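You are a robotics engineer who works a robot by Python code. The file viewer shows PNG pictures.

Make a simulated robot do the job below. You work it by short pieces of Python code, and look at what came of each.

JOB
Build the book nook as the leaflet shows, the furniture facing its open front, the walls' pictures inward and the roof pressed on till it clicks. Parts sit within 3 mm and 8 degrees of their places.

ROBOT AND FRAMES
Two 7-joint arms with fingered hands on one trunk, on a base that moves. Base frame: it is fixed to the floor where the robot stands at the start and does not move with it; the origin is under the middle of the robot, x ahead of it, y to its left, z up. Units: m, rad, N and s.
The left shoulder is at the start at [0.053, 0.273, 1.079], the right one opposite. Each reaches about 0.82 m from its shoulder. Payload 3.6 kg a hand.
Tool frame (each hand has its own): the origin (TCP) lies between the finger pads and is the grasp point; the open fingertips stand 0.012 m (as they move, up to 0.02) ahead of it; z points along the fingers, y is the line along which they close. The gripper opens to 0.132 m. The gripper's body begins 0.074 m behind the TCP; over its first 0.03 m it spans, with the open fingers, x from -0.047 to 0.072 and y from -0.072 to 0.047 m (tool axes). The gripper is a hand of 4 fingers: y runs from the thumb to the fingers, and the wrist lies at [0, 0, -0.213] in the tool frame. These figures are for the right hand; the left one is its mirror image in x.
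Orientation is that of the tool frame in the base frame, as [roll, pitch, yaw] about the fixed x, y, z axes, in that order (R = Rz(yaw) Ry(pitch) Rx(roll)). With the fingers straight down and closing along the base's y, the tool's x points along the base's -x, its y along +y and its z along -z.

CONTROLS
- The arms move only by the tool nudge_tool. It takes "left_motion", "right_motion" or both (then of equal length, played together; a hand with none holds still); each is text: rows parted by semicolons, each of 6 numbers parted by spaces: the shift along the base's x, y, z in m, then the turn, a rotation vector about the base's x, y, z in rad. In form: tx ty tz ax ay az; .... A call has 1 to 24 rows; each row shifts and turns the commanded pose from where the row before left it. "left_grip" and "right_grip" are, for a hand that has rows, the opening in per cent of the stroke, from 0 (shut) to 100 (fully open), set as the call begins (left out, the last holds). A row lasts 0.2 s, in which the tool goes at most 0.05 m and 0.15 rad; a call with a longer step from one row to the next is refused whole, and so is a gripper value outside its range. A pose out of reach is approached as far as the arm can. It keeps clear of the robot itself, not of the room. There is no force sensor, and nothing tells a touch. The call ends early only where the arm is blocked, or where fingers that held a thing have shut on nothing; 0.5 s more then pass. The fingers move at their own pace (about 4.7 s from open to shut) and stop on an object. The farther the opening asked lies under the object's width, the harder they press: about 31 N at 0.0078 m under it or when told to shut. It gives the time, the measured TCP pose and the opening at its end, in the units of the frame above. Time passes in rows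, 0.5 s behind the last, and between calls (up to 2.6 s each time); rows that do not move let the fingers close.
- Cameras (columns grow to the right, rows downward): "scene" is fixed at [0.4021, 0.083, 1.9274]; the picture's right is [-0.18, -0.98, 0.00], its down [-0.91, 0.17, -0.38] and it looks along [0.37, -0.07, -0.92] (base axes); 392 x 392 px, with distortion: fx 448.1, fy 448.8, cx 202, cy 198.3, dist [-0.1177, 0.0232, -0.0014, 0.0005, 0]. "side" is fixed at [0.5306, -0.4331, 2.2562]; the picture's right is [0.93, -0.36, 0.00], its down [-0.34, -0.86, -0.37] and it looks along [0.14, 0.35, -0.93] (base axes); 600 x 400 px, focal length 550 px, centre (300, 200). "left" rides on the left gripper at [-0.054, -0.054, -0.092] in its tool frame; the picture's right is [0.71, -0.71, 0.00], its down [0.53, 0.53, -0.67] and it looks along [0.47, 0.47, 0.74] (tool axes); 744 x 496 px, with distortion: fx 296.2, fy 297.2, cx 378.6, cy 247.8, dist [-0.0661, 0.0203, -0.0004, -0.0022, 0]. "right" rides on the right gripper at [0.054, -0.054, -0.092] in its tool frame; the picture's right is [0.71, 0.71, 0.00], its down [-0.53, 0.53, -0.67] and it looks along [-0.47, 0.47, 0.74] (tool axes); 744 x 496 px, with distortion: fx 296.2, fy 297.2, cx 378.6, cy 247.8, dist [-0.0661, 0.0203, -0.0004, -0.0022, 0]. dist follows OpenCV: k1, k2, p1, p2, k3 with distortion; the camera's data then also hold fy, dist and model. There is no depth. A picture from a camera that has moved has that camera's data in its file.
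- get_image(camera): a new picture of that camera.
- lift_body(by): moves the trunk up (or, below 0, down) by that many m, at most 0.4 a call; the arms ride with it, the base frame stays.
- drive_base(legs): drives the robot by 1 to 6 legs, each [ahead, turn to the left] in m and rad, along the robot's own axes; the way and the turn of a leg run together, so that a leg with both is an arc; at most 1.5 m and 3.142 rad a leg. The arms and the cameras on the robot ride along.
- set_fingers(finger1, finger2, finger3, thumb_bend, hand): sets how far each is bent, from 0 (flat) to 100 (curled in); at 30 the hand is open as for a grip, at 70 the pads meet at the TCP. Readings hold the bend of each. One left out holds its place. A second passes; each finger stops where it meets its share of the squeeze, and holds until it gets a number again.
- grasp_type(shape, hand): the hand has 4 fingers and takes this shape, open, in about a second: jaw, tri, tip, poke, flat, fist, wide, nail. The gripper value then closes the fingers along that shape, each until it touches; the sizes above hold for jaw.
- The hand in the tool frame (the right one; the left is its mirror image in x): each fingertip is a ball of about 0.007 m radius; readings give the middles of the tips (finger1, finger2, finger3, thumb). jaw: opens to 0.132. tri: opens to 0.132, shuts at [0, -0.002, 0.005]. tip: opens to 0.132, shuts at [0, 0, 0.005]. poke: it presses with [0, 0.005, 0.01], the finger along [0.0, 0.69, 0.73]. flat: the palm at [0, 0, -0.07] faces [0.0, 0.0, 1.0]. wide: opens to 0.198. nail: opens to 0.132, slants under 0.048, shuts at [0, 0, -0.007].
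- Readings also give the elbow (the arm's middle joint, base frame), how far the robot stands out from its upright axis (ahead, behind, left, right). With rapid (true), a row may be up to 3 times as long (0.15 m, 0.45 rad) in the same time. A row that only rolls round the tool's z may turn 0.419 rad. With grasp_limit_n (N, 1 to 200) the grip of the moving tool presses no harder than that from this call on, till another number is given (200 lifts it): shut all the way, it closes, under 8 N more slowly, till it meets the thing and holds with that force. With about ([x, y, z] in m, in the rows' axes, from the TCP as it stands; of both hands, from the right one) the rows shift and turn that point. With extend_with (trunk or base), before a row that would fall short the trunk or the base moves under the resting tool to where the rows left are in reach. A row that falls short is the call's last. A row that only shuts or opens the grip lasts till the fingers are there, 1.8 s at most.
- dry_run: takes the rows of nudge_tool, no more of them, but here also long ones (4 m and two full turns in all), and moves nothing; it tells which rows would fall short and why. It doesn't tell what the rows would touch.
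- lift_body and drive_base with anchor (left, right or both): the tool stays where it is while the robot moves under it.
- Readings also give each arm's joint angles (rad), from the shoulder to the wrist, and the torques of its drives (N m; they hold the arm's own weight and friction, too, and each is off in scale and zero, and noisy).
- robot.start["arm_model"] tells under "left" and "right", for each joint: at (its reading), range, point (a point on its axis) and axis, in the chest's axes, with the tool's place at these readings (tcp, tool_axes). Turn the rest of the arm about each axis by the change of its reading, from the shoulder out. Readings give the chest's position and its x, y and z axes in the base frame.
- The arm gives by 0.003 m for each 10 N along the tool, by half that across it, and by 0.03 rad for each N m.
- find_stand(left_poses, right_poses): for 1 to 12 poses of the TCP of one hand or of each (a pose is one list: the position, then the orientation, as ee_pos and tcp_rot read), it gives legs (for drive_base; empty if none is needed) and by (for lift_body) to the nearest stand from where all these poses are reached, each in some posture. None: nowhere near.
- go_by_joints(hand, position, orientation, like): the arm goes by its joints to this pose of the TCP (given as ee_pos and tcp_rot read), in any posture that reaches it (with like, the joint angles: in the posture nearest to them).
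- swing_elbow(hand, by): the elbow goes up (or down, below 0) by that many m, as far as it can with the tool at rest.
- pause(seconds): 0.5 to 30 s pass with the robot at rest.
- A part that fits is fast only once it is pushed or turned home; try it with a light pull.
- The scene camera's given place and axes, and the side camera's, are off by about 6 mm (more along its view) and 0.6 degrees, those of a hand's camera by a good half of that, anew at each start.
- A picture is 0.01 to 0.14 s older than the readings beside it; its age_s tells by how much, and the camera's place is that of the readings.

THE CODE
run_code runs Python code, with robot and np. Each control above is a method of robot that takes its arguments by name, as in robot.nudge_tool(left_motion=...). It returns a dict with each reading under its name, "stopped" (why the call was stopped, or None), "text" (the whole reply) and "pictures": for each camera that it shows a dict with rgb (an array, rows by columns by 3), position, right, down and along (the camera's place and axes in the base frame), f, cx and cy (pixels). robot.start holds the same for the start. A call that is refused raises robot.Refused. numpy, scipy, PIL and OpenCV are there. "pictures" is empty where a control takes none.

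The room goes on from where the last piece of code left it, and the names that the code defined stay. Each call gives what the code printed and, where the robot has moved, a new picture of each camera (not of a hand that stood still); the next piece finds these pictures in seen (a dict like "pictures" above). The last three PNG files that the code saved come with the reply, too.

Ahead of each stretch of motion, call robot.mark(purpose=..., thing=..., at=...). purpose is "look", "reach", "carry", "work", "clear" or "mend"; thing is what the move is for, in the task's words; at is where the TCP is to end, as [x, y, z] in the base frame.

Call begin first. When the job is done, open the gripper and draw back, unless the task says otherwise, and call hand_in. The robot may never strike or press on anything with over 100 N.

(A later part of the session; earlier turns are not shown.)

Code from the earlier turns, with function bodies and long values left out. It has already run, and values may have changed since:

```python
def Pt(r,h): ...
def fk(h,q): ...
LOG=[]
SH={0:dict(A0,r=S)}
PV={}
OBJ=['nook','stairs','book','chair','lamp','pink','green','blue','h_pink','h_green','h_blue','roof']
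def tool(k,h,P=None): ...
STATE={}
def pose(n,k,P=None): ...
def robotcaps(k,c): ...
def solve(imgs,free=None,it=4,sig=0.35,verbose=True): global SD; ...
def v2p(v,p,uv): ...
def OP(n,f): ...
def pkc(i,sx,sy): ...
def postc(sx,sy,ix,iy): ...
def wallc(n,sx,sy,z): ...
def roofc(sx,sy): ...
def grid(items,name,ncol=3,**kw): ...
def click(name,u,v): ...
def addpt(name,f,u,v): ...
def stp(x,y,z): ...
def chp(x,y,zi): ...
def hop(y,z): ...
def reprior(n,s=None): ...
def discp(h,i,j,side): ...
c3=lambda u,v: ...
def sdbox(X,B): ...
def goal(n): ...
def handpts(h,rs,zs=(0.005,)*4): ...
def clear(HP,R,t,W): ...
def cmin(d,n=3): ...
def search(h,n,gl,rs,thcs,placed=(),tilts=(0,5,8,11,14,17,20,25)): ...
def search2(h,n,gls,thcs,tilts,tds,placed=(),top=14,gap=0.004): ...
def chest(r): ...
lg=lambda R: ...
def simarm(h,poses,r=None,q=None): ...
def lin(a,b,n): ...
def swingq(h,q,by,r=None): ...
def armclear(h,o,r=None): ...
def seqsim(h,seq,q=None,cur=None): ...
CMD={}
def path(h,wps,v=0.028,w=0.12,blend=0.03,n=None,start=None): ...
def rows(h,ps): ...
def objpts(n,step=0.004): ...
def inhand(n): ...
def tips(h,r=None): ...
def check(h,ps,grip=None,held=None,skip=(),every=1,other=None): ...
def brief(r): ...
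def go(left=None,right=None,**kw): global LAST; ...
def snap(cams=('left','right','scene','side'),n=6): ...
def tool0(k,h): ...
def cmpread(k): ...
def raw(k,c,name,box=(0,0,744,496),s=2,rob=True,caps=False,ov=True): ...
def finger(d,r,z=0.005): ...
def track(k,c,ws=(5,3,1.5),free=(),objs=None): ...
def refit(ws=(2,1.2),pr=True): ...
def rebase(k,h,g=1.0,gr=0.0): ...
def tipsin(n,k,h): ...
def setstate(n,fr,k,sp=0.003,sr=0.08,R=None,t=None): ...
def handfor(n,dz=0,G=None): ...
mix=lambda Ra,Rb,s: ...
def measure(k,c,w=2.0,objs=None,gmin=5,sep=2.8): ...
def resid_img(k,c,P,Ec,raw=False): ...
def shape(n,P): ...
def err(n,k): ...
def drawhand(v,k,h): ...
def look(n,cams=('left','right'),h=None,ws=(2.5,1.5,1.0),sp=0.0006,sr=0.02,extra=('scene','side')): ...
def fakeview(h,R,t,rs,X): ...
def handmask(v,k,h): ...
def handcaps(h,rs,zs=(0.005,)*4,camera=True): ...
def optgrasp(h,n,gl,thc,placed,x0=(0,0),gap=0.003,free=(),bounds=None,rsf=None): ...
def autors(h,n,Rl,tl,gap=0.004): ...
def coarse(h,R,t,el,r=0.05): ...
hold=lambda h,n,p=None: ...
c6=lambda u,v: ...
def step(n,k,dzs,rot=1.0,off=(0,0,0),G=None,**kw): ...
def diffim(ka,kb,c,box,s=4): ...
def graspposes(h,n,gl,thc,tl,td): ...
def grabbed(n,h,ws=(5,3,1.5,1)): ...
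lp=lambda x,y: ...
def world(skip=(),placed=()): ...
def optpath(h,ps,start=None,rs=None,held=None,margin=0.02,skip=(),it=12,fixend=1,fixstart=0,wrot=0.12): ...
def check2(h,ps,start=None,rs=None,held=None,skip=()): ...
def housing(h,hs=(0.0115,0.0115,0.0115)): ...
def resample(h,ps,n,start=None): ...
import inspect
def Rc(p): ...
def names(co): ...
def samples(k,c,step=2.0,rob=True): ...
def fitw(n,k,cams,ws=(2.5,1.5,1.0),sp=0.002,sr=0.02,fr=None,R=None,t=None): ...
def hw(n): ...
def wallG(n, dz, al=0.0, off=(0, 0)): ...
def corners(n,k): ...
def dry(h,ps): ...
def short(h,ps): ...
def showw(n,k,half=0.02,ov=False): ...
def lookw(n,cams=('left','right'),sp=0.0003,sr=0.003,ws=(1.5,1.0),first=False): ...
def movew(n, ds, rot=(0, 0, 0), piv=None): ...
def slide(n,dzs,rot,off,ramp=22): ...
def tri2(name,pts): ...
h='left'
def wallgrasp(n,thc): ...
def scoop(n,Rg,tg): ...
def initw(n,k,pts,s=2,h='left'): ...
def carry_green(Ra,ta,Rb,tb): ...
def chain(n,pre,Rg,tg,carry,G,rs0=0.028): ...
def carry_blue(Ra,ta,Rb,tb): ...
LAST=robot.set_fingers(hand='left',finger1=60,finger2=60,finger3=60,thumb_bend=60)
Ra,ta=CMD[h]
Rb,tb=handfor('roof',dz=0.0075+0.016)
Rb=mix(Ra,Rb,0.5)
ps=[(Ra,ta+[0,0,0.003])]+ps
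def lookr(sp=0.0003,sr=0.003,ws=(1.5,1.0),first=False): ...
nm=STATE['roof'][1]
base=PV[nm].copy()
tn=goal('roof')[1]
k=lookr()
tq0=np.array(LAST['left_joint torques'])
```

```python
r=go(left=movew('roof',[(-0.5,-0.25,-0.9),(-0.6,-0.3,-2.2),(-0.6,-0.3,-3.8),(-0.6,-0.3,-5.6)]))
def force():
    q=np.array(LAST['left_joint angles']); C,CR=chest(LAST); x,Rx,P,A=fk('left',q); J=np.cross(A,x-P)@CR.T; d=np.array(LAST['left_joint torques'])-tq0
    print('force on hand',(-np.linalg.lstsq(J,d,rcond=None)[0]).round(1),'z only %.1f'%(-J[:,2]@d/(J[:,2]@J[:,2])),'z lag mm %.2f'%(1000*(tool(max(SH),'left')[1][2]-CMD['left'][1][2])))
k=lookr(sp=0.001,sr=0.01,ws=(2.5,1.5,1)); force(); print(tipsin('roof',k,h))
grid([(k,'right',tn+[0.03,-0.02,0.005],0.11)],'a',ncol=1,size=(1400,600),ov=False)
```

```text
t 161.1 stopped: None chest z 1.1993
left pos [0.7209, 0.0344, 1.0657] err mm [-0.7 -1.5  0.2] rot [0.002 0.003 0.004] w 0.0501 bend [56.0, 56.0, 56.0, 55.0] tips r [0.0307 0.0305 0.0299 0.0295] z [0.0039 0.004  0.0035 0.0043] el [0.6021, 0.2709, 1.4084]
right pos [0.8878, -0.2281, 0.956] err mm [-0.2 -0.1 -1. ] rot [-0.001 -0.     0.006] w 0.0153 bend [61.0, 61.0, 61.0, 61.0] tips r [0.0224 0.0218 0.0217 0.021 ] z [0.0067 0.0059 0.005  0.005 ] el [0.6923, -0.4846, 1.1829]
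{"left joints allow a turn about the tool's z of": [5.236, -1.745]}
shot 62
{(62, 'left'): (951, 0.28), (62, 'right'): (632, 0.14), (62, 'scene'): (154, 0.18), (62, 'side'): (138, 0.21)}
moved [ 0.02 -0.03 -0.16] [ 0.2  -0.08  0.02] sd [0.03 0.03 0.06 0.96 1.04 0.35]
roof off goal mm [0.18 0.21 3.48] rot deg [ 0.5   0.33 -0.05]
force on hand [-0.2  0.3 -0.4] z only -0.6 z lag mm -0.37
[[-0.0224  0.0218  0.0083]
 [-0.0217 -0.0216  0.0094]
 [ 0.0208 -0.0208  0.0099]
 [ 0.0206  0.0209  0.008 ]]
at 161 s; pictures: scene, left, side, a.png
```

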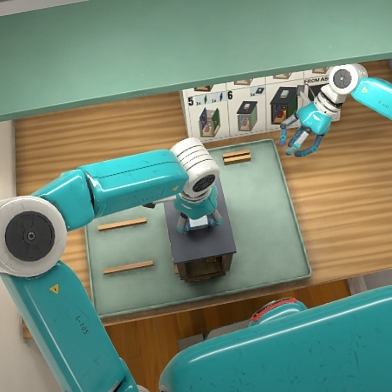

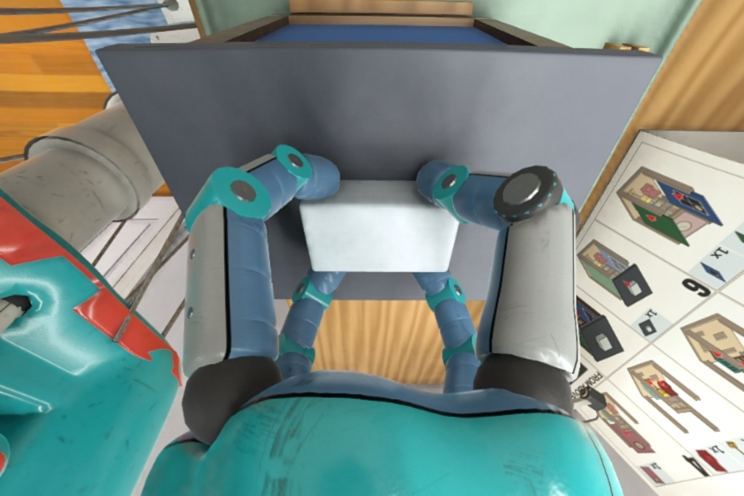

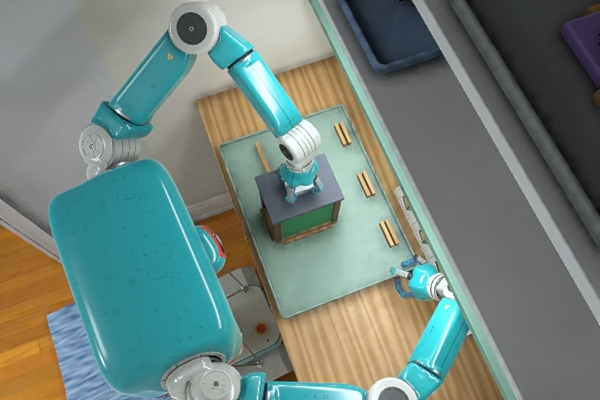

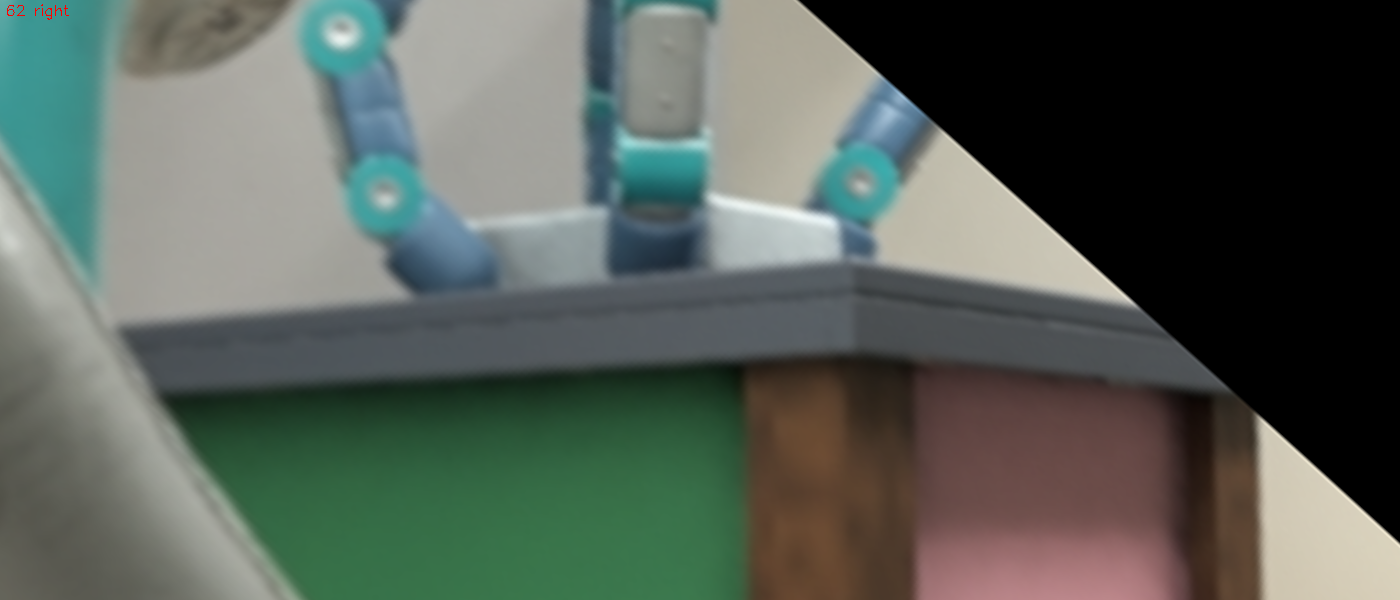

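```python
tq0=(tq0+np.array(LAST['left_joint torques']))/2; zfree=CMD[h][1][2]
robot.mark(purpose='work',thing='roof',at=[float(x) for x in handfor('roof')[1].round(4)])
r=go(left=movew('roof',[(0,0,-z) for z in(1.5,3,4.7,6.4,8.1,9.8,11.5,11.5)],rot=(-5,-3,0)))
k=lookr(sp=0.001,sr=0.01,ws=(2.5,1.5,1),first=True); force(); print(tipsin('roof',k,h))
grid([(k,'right',tn+[0.03,-0.02,0.005],0.11)],'a',ncol=1,size=(1400,600),ov=True); raw(k,'left','b',box=(0,0,744,400))
```

```text
t 163.2 stopped: None chest z 1.1981
left pos [0.7217, 0.0342, 1.0612] err mm [ 0.2 -1.7  7.2] rot [ 0.004 -0.001  0.004] w 0.0505 bend [56.0, 56.0, 56.0, 55.0] tips r [0.0307 0.0305 0.0299 0.0295] z [0.0039 0.004  0.0035 0.0043] el [0.6089, 0.2721, 1.405]
right pos [0.8865, -0.2288, 0.957] err mm [-1.5 -0.8  0. ] rot [-0.001 -0.     0.007] w 0.0153 bend [61.0, 61.0, 61.0, 61.0] tips r [0.0224 0.0218 0.0217 0.021 ] z [0.0067 0.0059 0.005  0.005 ] el [0.6928, -0.4813, 1.1856]
{"left joints allow a turn about the tool's z of": [5.236, -1.745]}
shot 63
{(63, 'left'): (1021, 0.21)}
moved [-0.06 -0.   -0.46] [ 0.19  0.09 -0.08] sd [0.03 0.03 0.05 1.04 1.02 0.38]
{(63, 'left'): (996, 0.24), (63, 'right'): (631, 0.15), (63, 'scene'): (155, 0.2), (63, 'side'): (142, 0.22)}
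moved [0.02 0.   0.  ] [-0.07 -0.05  0.  ] sd [0.03 0.03 0.05 0.89 0.92 0.37]
roof off goal mm [ 0.36 -0.11  0.42] rot deg [ 0.32 -0.13 -0.05]
force on hand [-1.1  1.8 16.1] z only 15.0 z lag mm 7.61
[[-0.0223  0.0217  0.0079]
 [-0.0217 -0.0217  0.009 ]
 [ 0.0208 -0.0208  0.0094]
 [ 0.0206  0.0208  0.0075]]
at 163 s; pictures: scene, left, side, a.png, b.png
```

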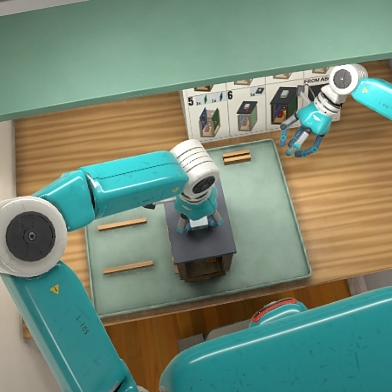

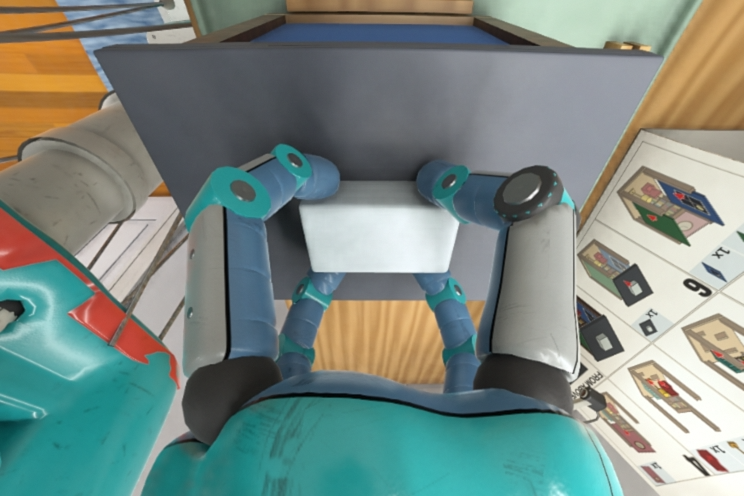

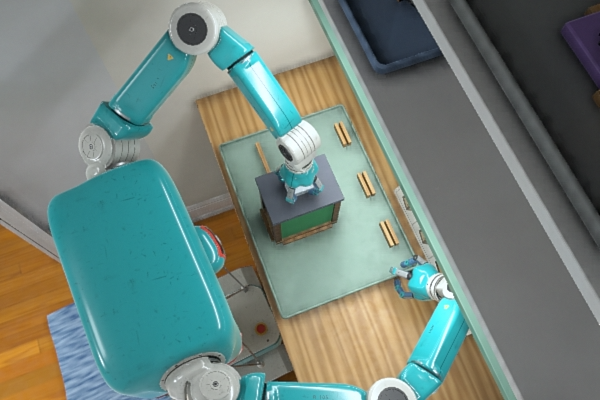

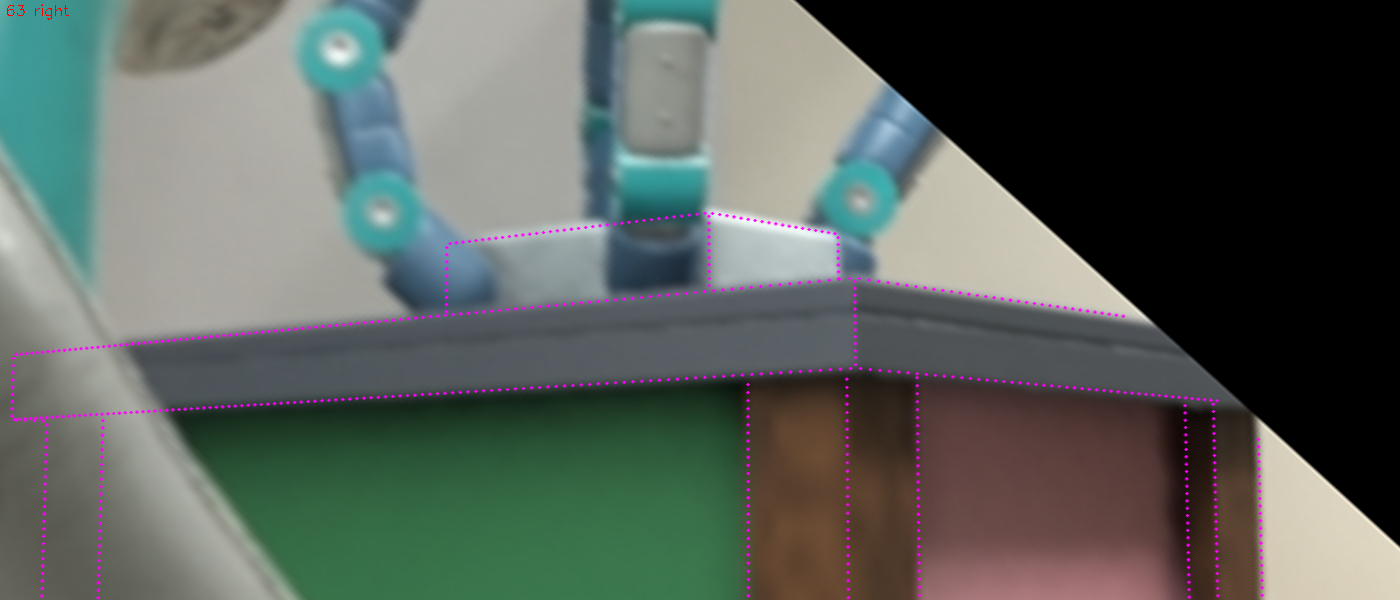

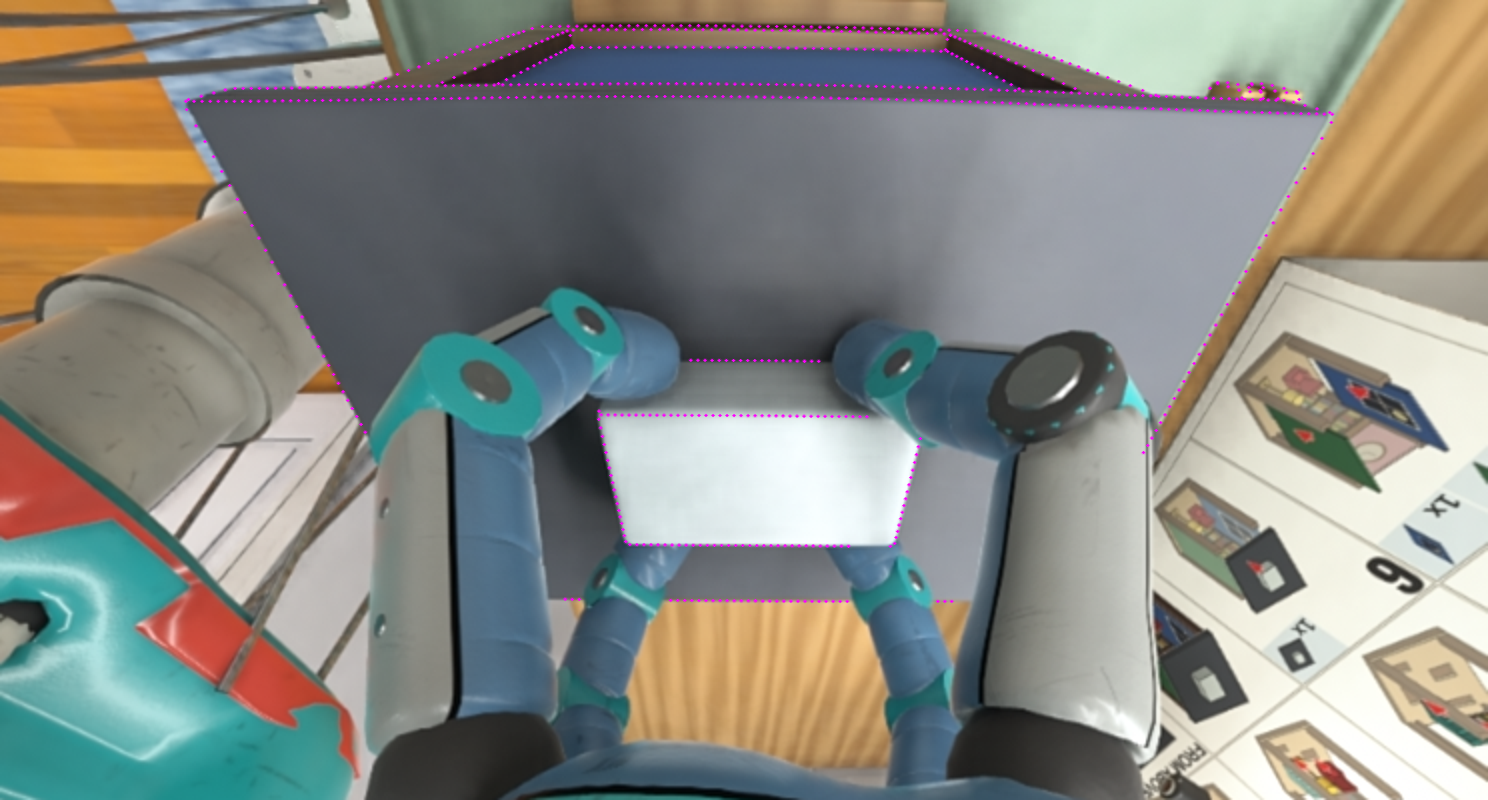

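```python
kp=k
r=go(left=movew('roof',[(0,0,z) for z in(2.5,5.5,8.2,10,11.3)]))
k=lookr(sp=0.001,sr=0.01,ws=(2.5,1.5,1),first=True); force(); print(tipsin('roof',k,h))
grid([(kp,'right',tn+[0.05,-0.02,-0.08],0.12),(k,'right',tn+[0.05,-0.02,-0.08],0.12)],'a',ncol=2,size=(750,750),ov=True)
```

```text
t 164.7 stopped: None chest z 1.1987
left pos [0.7214, 0.0356, 1.0632] err mm [-0.1 -0.3 -2.1] rot [0.004 0.003 0.004] w 0.0505 bend [56.0, 56.0, 56.0, 55.0] tips r [0.0307 0.0305 0.0299 0.0295] z [0.0039 0.004  0.0035 0.0043] el [0.606, 0.2738, 1.4093]
right pos [0.8876, -0.227, 0.9572] err mm [-0.4  1.   0.2] rot [-0.001 -0.     0.006] w 0.0153 bend [61.0, 61.0, 61.0, 61.0] tips r [0.0224 0.0218 0.0217 0.021 ] z [0.0067 0.0059 0.005  0.005 ] el [0.6934, -0.4827, 1.1848]
{"left joints allow a turn about the tool's z of": [5.236, -1.745]}
shot 64
{(64, 'left'): (1006, 0.22)}
moved [ 0.02 -0.01  0.2 ] [0.07 0.11 0.02] sd [0.03 0.03 0.06 1.1  1.06 0.39]
{(64, 'left'): (940, 0.24), (64, 'right'): (626, 0.15), (64, 'scene'): (154, 0.14), (64, 'side'): (139, 0.26)}
moved [-0.03  0.04  0.18] [-0.35 -0.28 -0.  ] sd [0.03 0.03 0.05 1.03 0.99 0.36]
roof off goal mm [0.44 0.08 0.7 ] rot deg [0.36 0.26 0.07]
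force on hand [-0.4  0.2 -6.7] z only -7.0 z lag mm -3.03
[[-0.0223  0.0217  0.0082]
 [-0.0217 -0.0217  0.0092]
 [ 0.0208 -0.0208  0.0099]
 [ 0.0206  0.0209  0.008 ]]
at 165 s; pictures: scene, side, a.png
```

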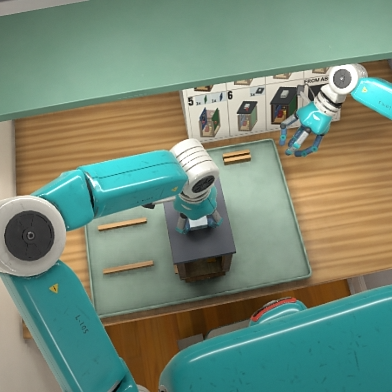

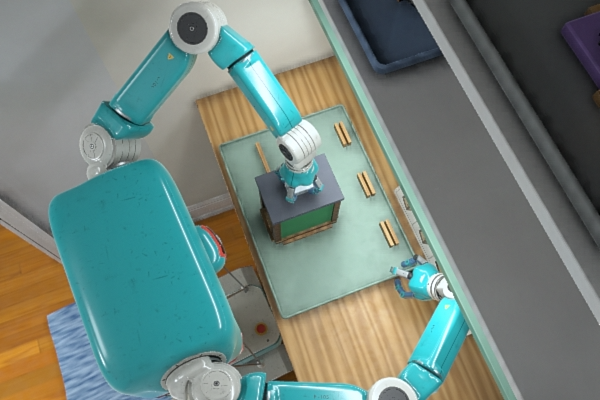

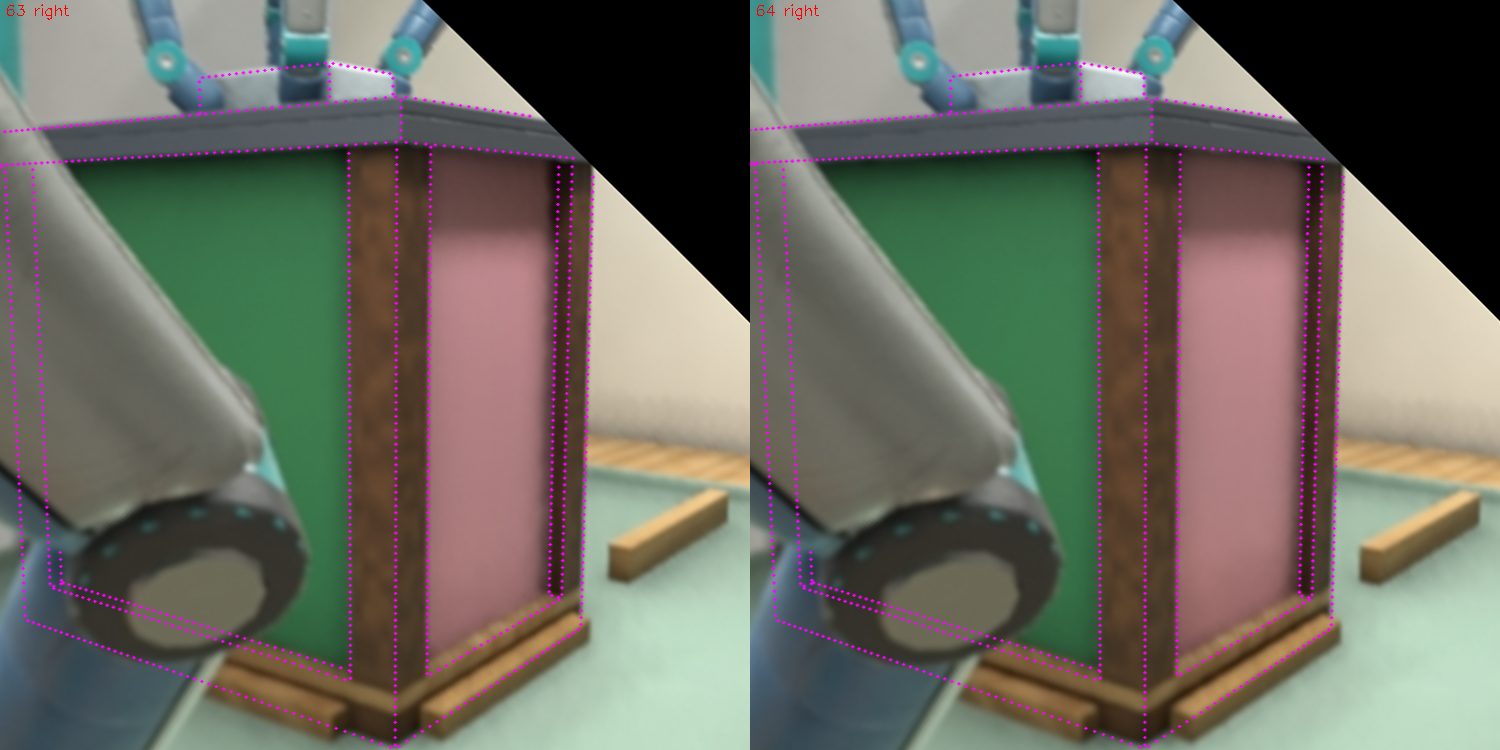

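```python
D=[];seen_=set()
for c_,r_ in LOG:
    key=tuple(np.round(c_['left'][1],5))
    if key in seen_: continue
    seen_.add(key); q=np.array(r_['left_joint angles']); C,CR=chest(r_); x,Rx,P,A=fk('left',q); g=CR.T@[0,0,1.]
    D.append((c_['left'][1][2],(Pt(r_,'left')-c_['left'][1])[2]*1000,r_['left_joint torques'][0],[np.cross(A[0],p_-P[0])@g for p_ in(P[3],P[5],x)]+[1]))
M=np.array([d[3] for d in D]); y=np.array([d[2] for d in D]); co=np.linalg.lstsq(M[:-2],y[:-2],rcond=None)[0]
print([(round(d[1],1),round(float((y_-m@co)/m[2]),1)) for d,m,y_ in zip(D,M,y)])
```

```text
[(np.float64(1.4), 0.8), (np.float64(-0.1), -0.2), (np.float64(0.2), 0.0), (np.float64(0.7), -0.8), (np.float64(-2.1), 0.2), (np.float64(-0.5), -0.2), (np.float64(-0.2), 0.3), (np.float64(0.0), -0.1), (np.float64(-0.3), -0.4), (np.float64(-0.6), 0.1), (np.float64(0.0), 0.0), (np.float64(-0.3), 0.4), (np.float64(0.2), 0.9), (np.float64(1.1), 0.7), (np.float64(-1.2), -0.2), (np.float64(-0.7), 0.3), (np.float64(0.2), -1.5), (np.float64(0.3), 0.7), (np.float64(0.9), -0.5), (np.float64(1.0), -2.7), (np.float64(0.9), 0.6), (np.float64(-0.1), 0.4), (np.float64(0.3), -0.3), (np.float64(-0.2), 0.4), (np.float64(0.2), 1.1), (np.float64(7.2), -14.2), (np.float64(-2.1), 7.4)]
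at 165 s; pictures: none, as the robot has not moved
```

```python
setstate('roof','world',k)
Ra,ta=CMD[h]; tf=ta+[-0.035,0.05,0.115]
ps=[(Ra,ta+[0,0,-0.002]),(Ra,ta+[0,0,-0.003]),(Ra,ta+[0,0,-0.003]),(Ra,ta+[0,0,-0.003]),(Ra,ta+[0,0,-0.002])]+path(h,[(Ra,ta+[0,0,0.045]),(Ra,tf)],v=0.025,blend=0.02)
assert short(h,ps) is None and simarm(h,ps)[:,8].max()<0.37
robot.mark(purpose='clear',thing='roof',at=[float(x) for x in tf.round(4)])
r=go(left=ps,left_grip=75)
k=lookr(sp=0.001,sr=0.01,ws=(2,1.5,1))
for n in('stairs','book','lamp','chair','pink','green','blue'): err(n,k)
tc_=pose('nook',None)[1]+[0,0,0.085]
grid([(k,'scene',tc_,0.14),(k,'side',tc_,0.14),(k,'right',tc_,0.14),(k,'left',tc_+[0,0,0.04],0.14)],'a',ncol=2,size=(700,700),ov=False)
```

```text
t 167.7 stopped: None chest z 1.1991
left pos [0.686, 0.0844, 1.1798] err mm [-0.5 -1.5 -0.5] rot [ 0.001 -0.001  0.004] w 0.0976 bend [40.0, 40.0, 40.0, 41.0] tips r [0.0564 0.0557 0.0554 0.0555] z [0.0048 0.0045 0.0047 0.0041] el [0.537, 0.3335, 1.4495]
right pos [0.8871, -0.227, 0.9572] err mm [-0.9  1.   0.2] rot [-0.001 -0.     0.006] w 0.0153 bend [61.0, 61.0, 61.0, 61.0] tips r [0.0224 0.0218 0.0217 0.021 ] z [0.0067 0.0059 0.005  0.005 ] el [0.6934, -0.4827, 1.1848]
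{"left joints allow a turn about the tool's z of": [5.236, -1.571]}
shot 65
{(65, 'left'): (813, 0.2), (65, 'right'): (650, 0.21), (65, 'scene'): (175, 0.23), (65, 'side'): (178, 0.25)}
moved [-0.48  0.06 -0.3 ] [-0.06  0.04 -0.13] sd [0.11 0.1  0.18 1.64 1.19 1.05]
roof off goal mm [-0.03  0.14  0.4 ] rot deg [ 0.3   0.3  -0.06]
stairs off goal mm [0.23 0.34 0.08] rot deg [ 0.02 -0.14 -0.65]
book off goal mm [ 0.28  0.13 -0.22] rot deg [ 0.25  0.49 -0.25]
lamp off goal mm [-0.07  0.49 -0.28] rot deg [ 0.33  0.32 -0.69]
chair off goal mm [-0.55 -0.14 -0.22] rot deg [0.54 0.28 0.24]
pink off goal mm [ 0.21  0.83 -0.44] rot deg [ 0.31 -0.23  0.  ]
green off goal mm [-0.05 -0.62  0.52] rot deg [0.15 0.09 0.16]
blue off goal mm [-0.57  0.4   0.28] rot deg [-0.04  0.08  0.  ]
at 168 s; pictures: scene, left, side, a.png
```

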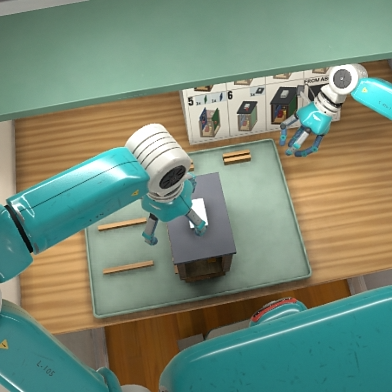

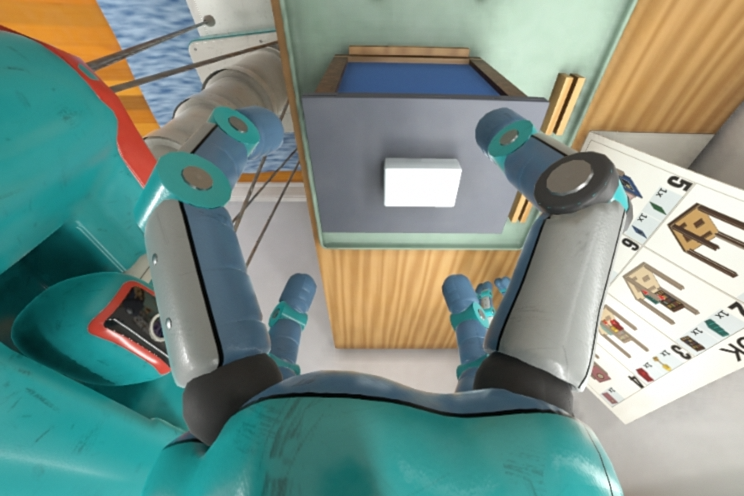

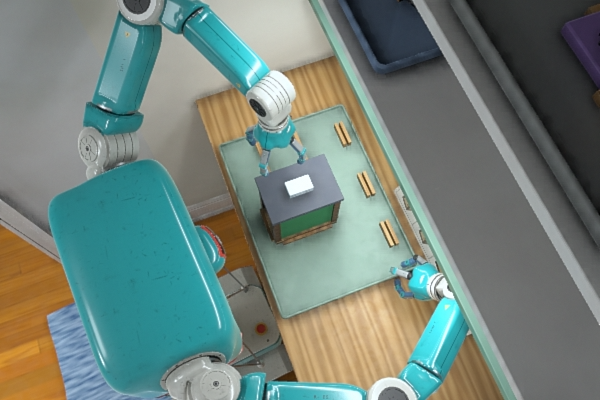

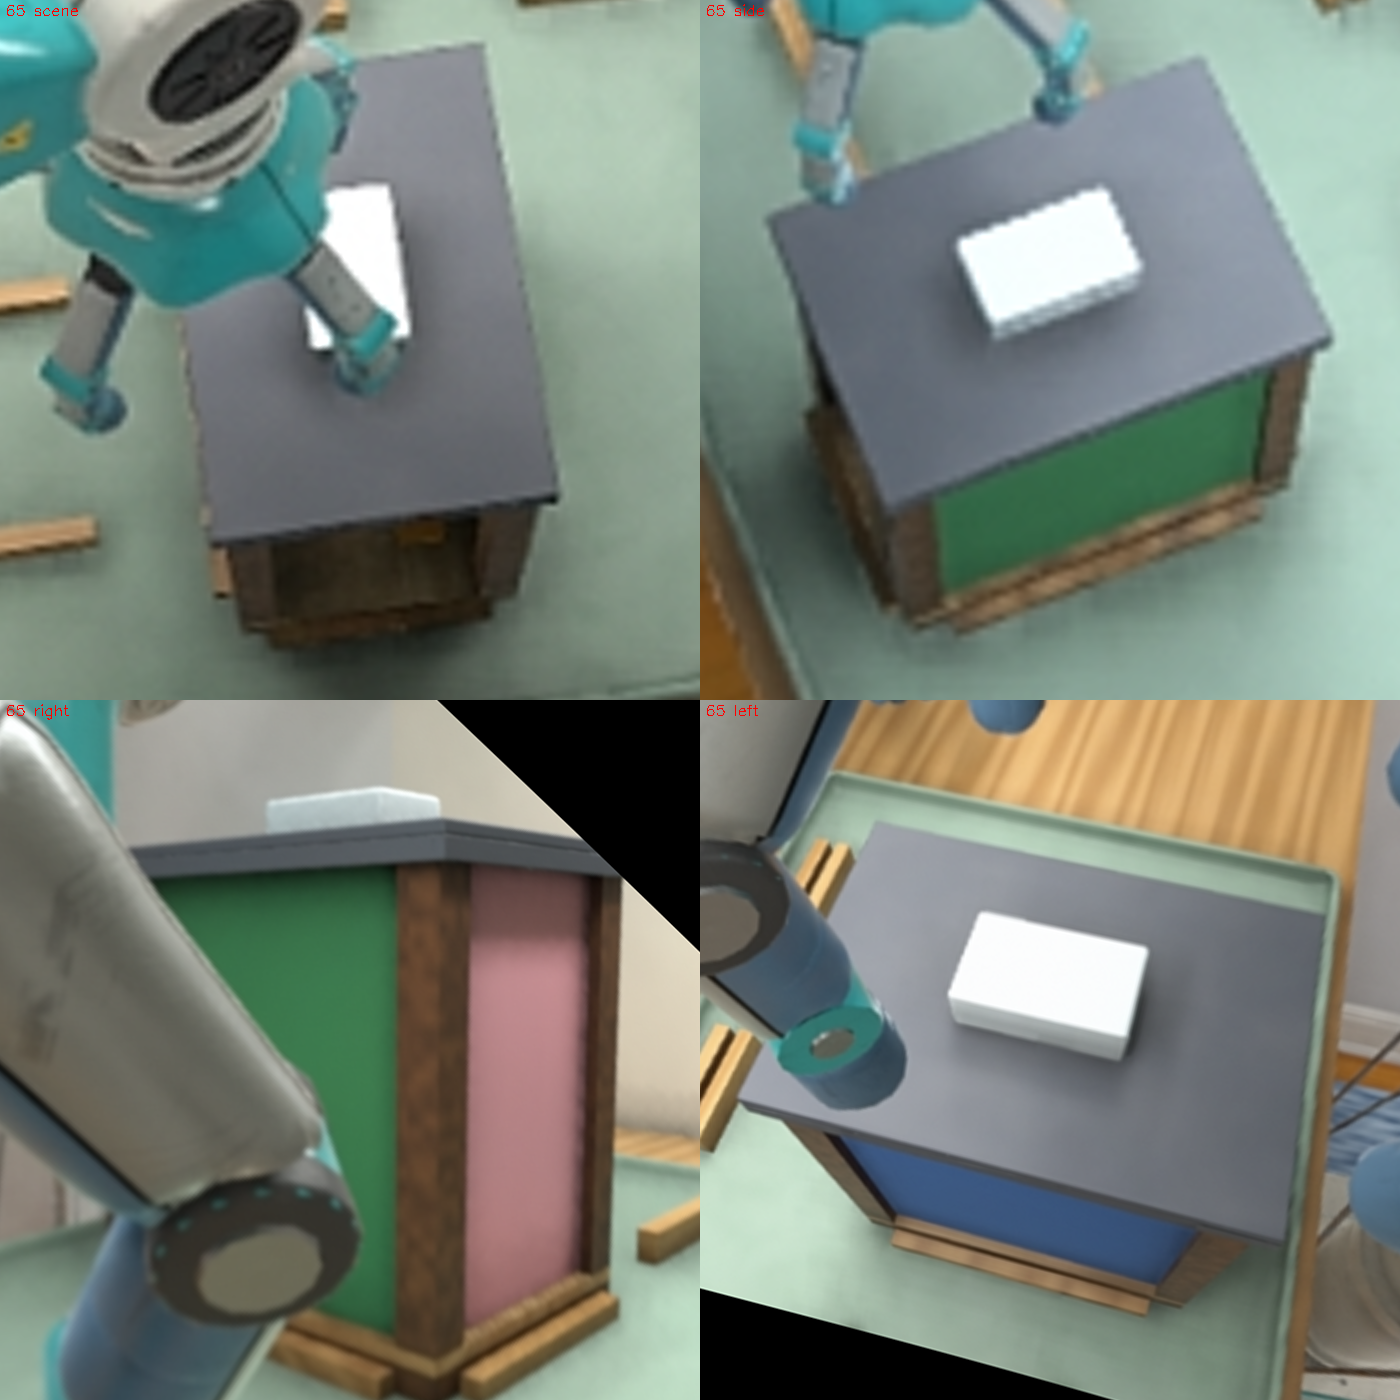

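Request:
hand_in()

```text
Handed in.
```

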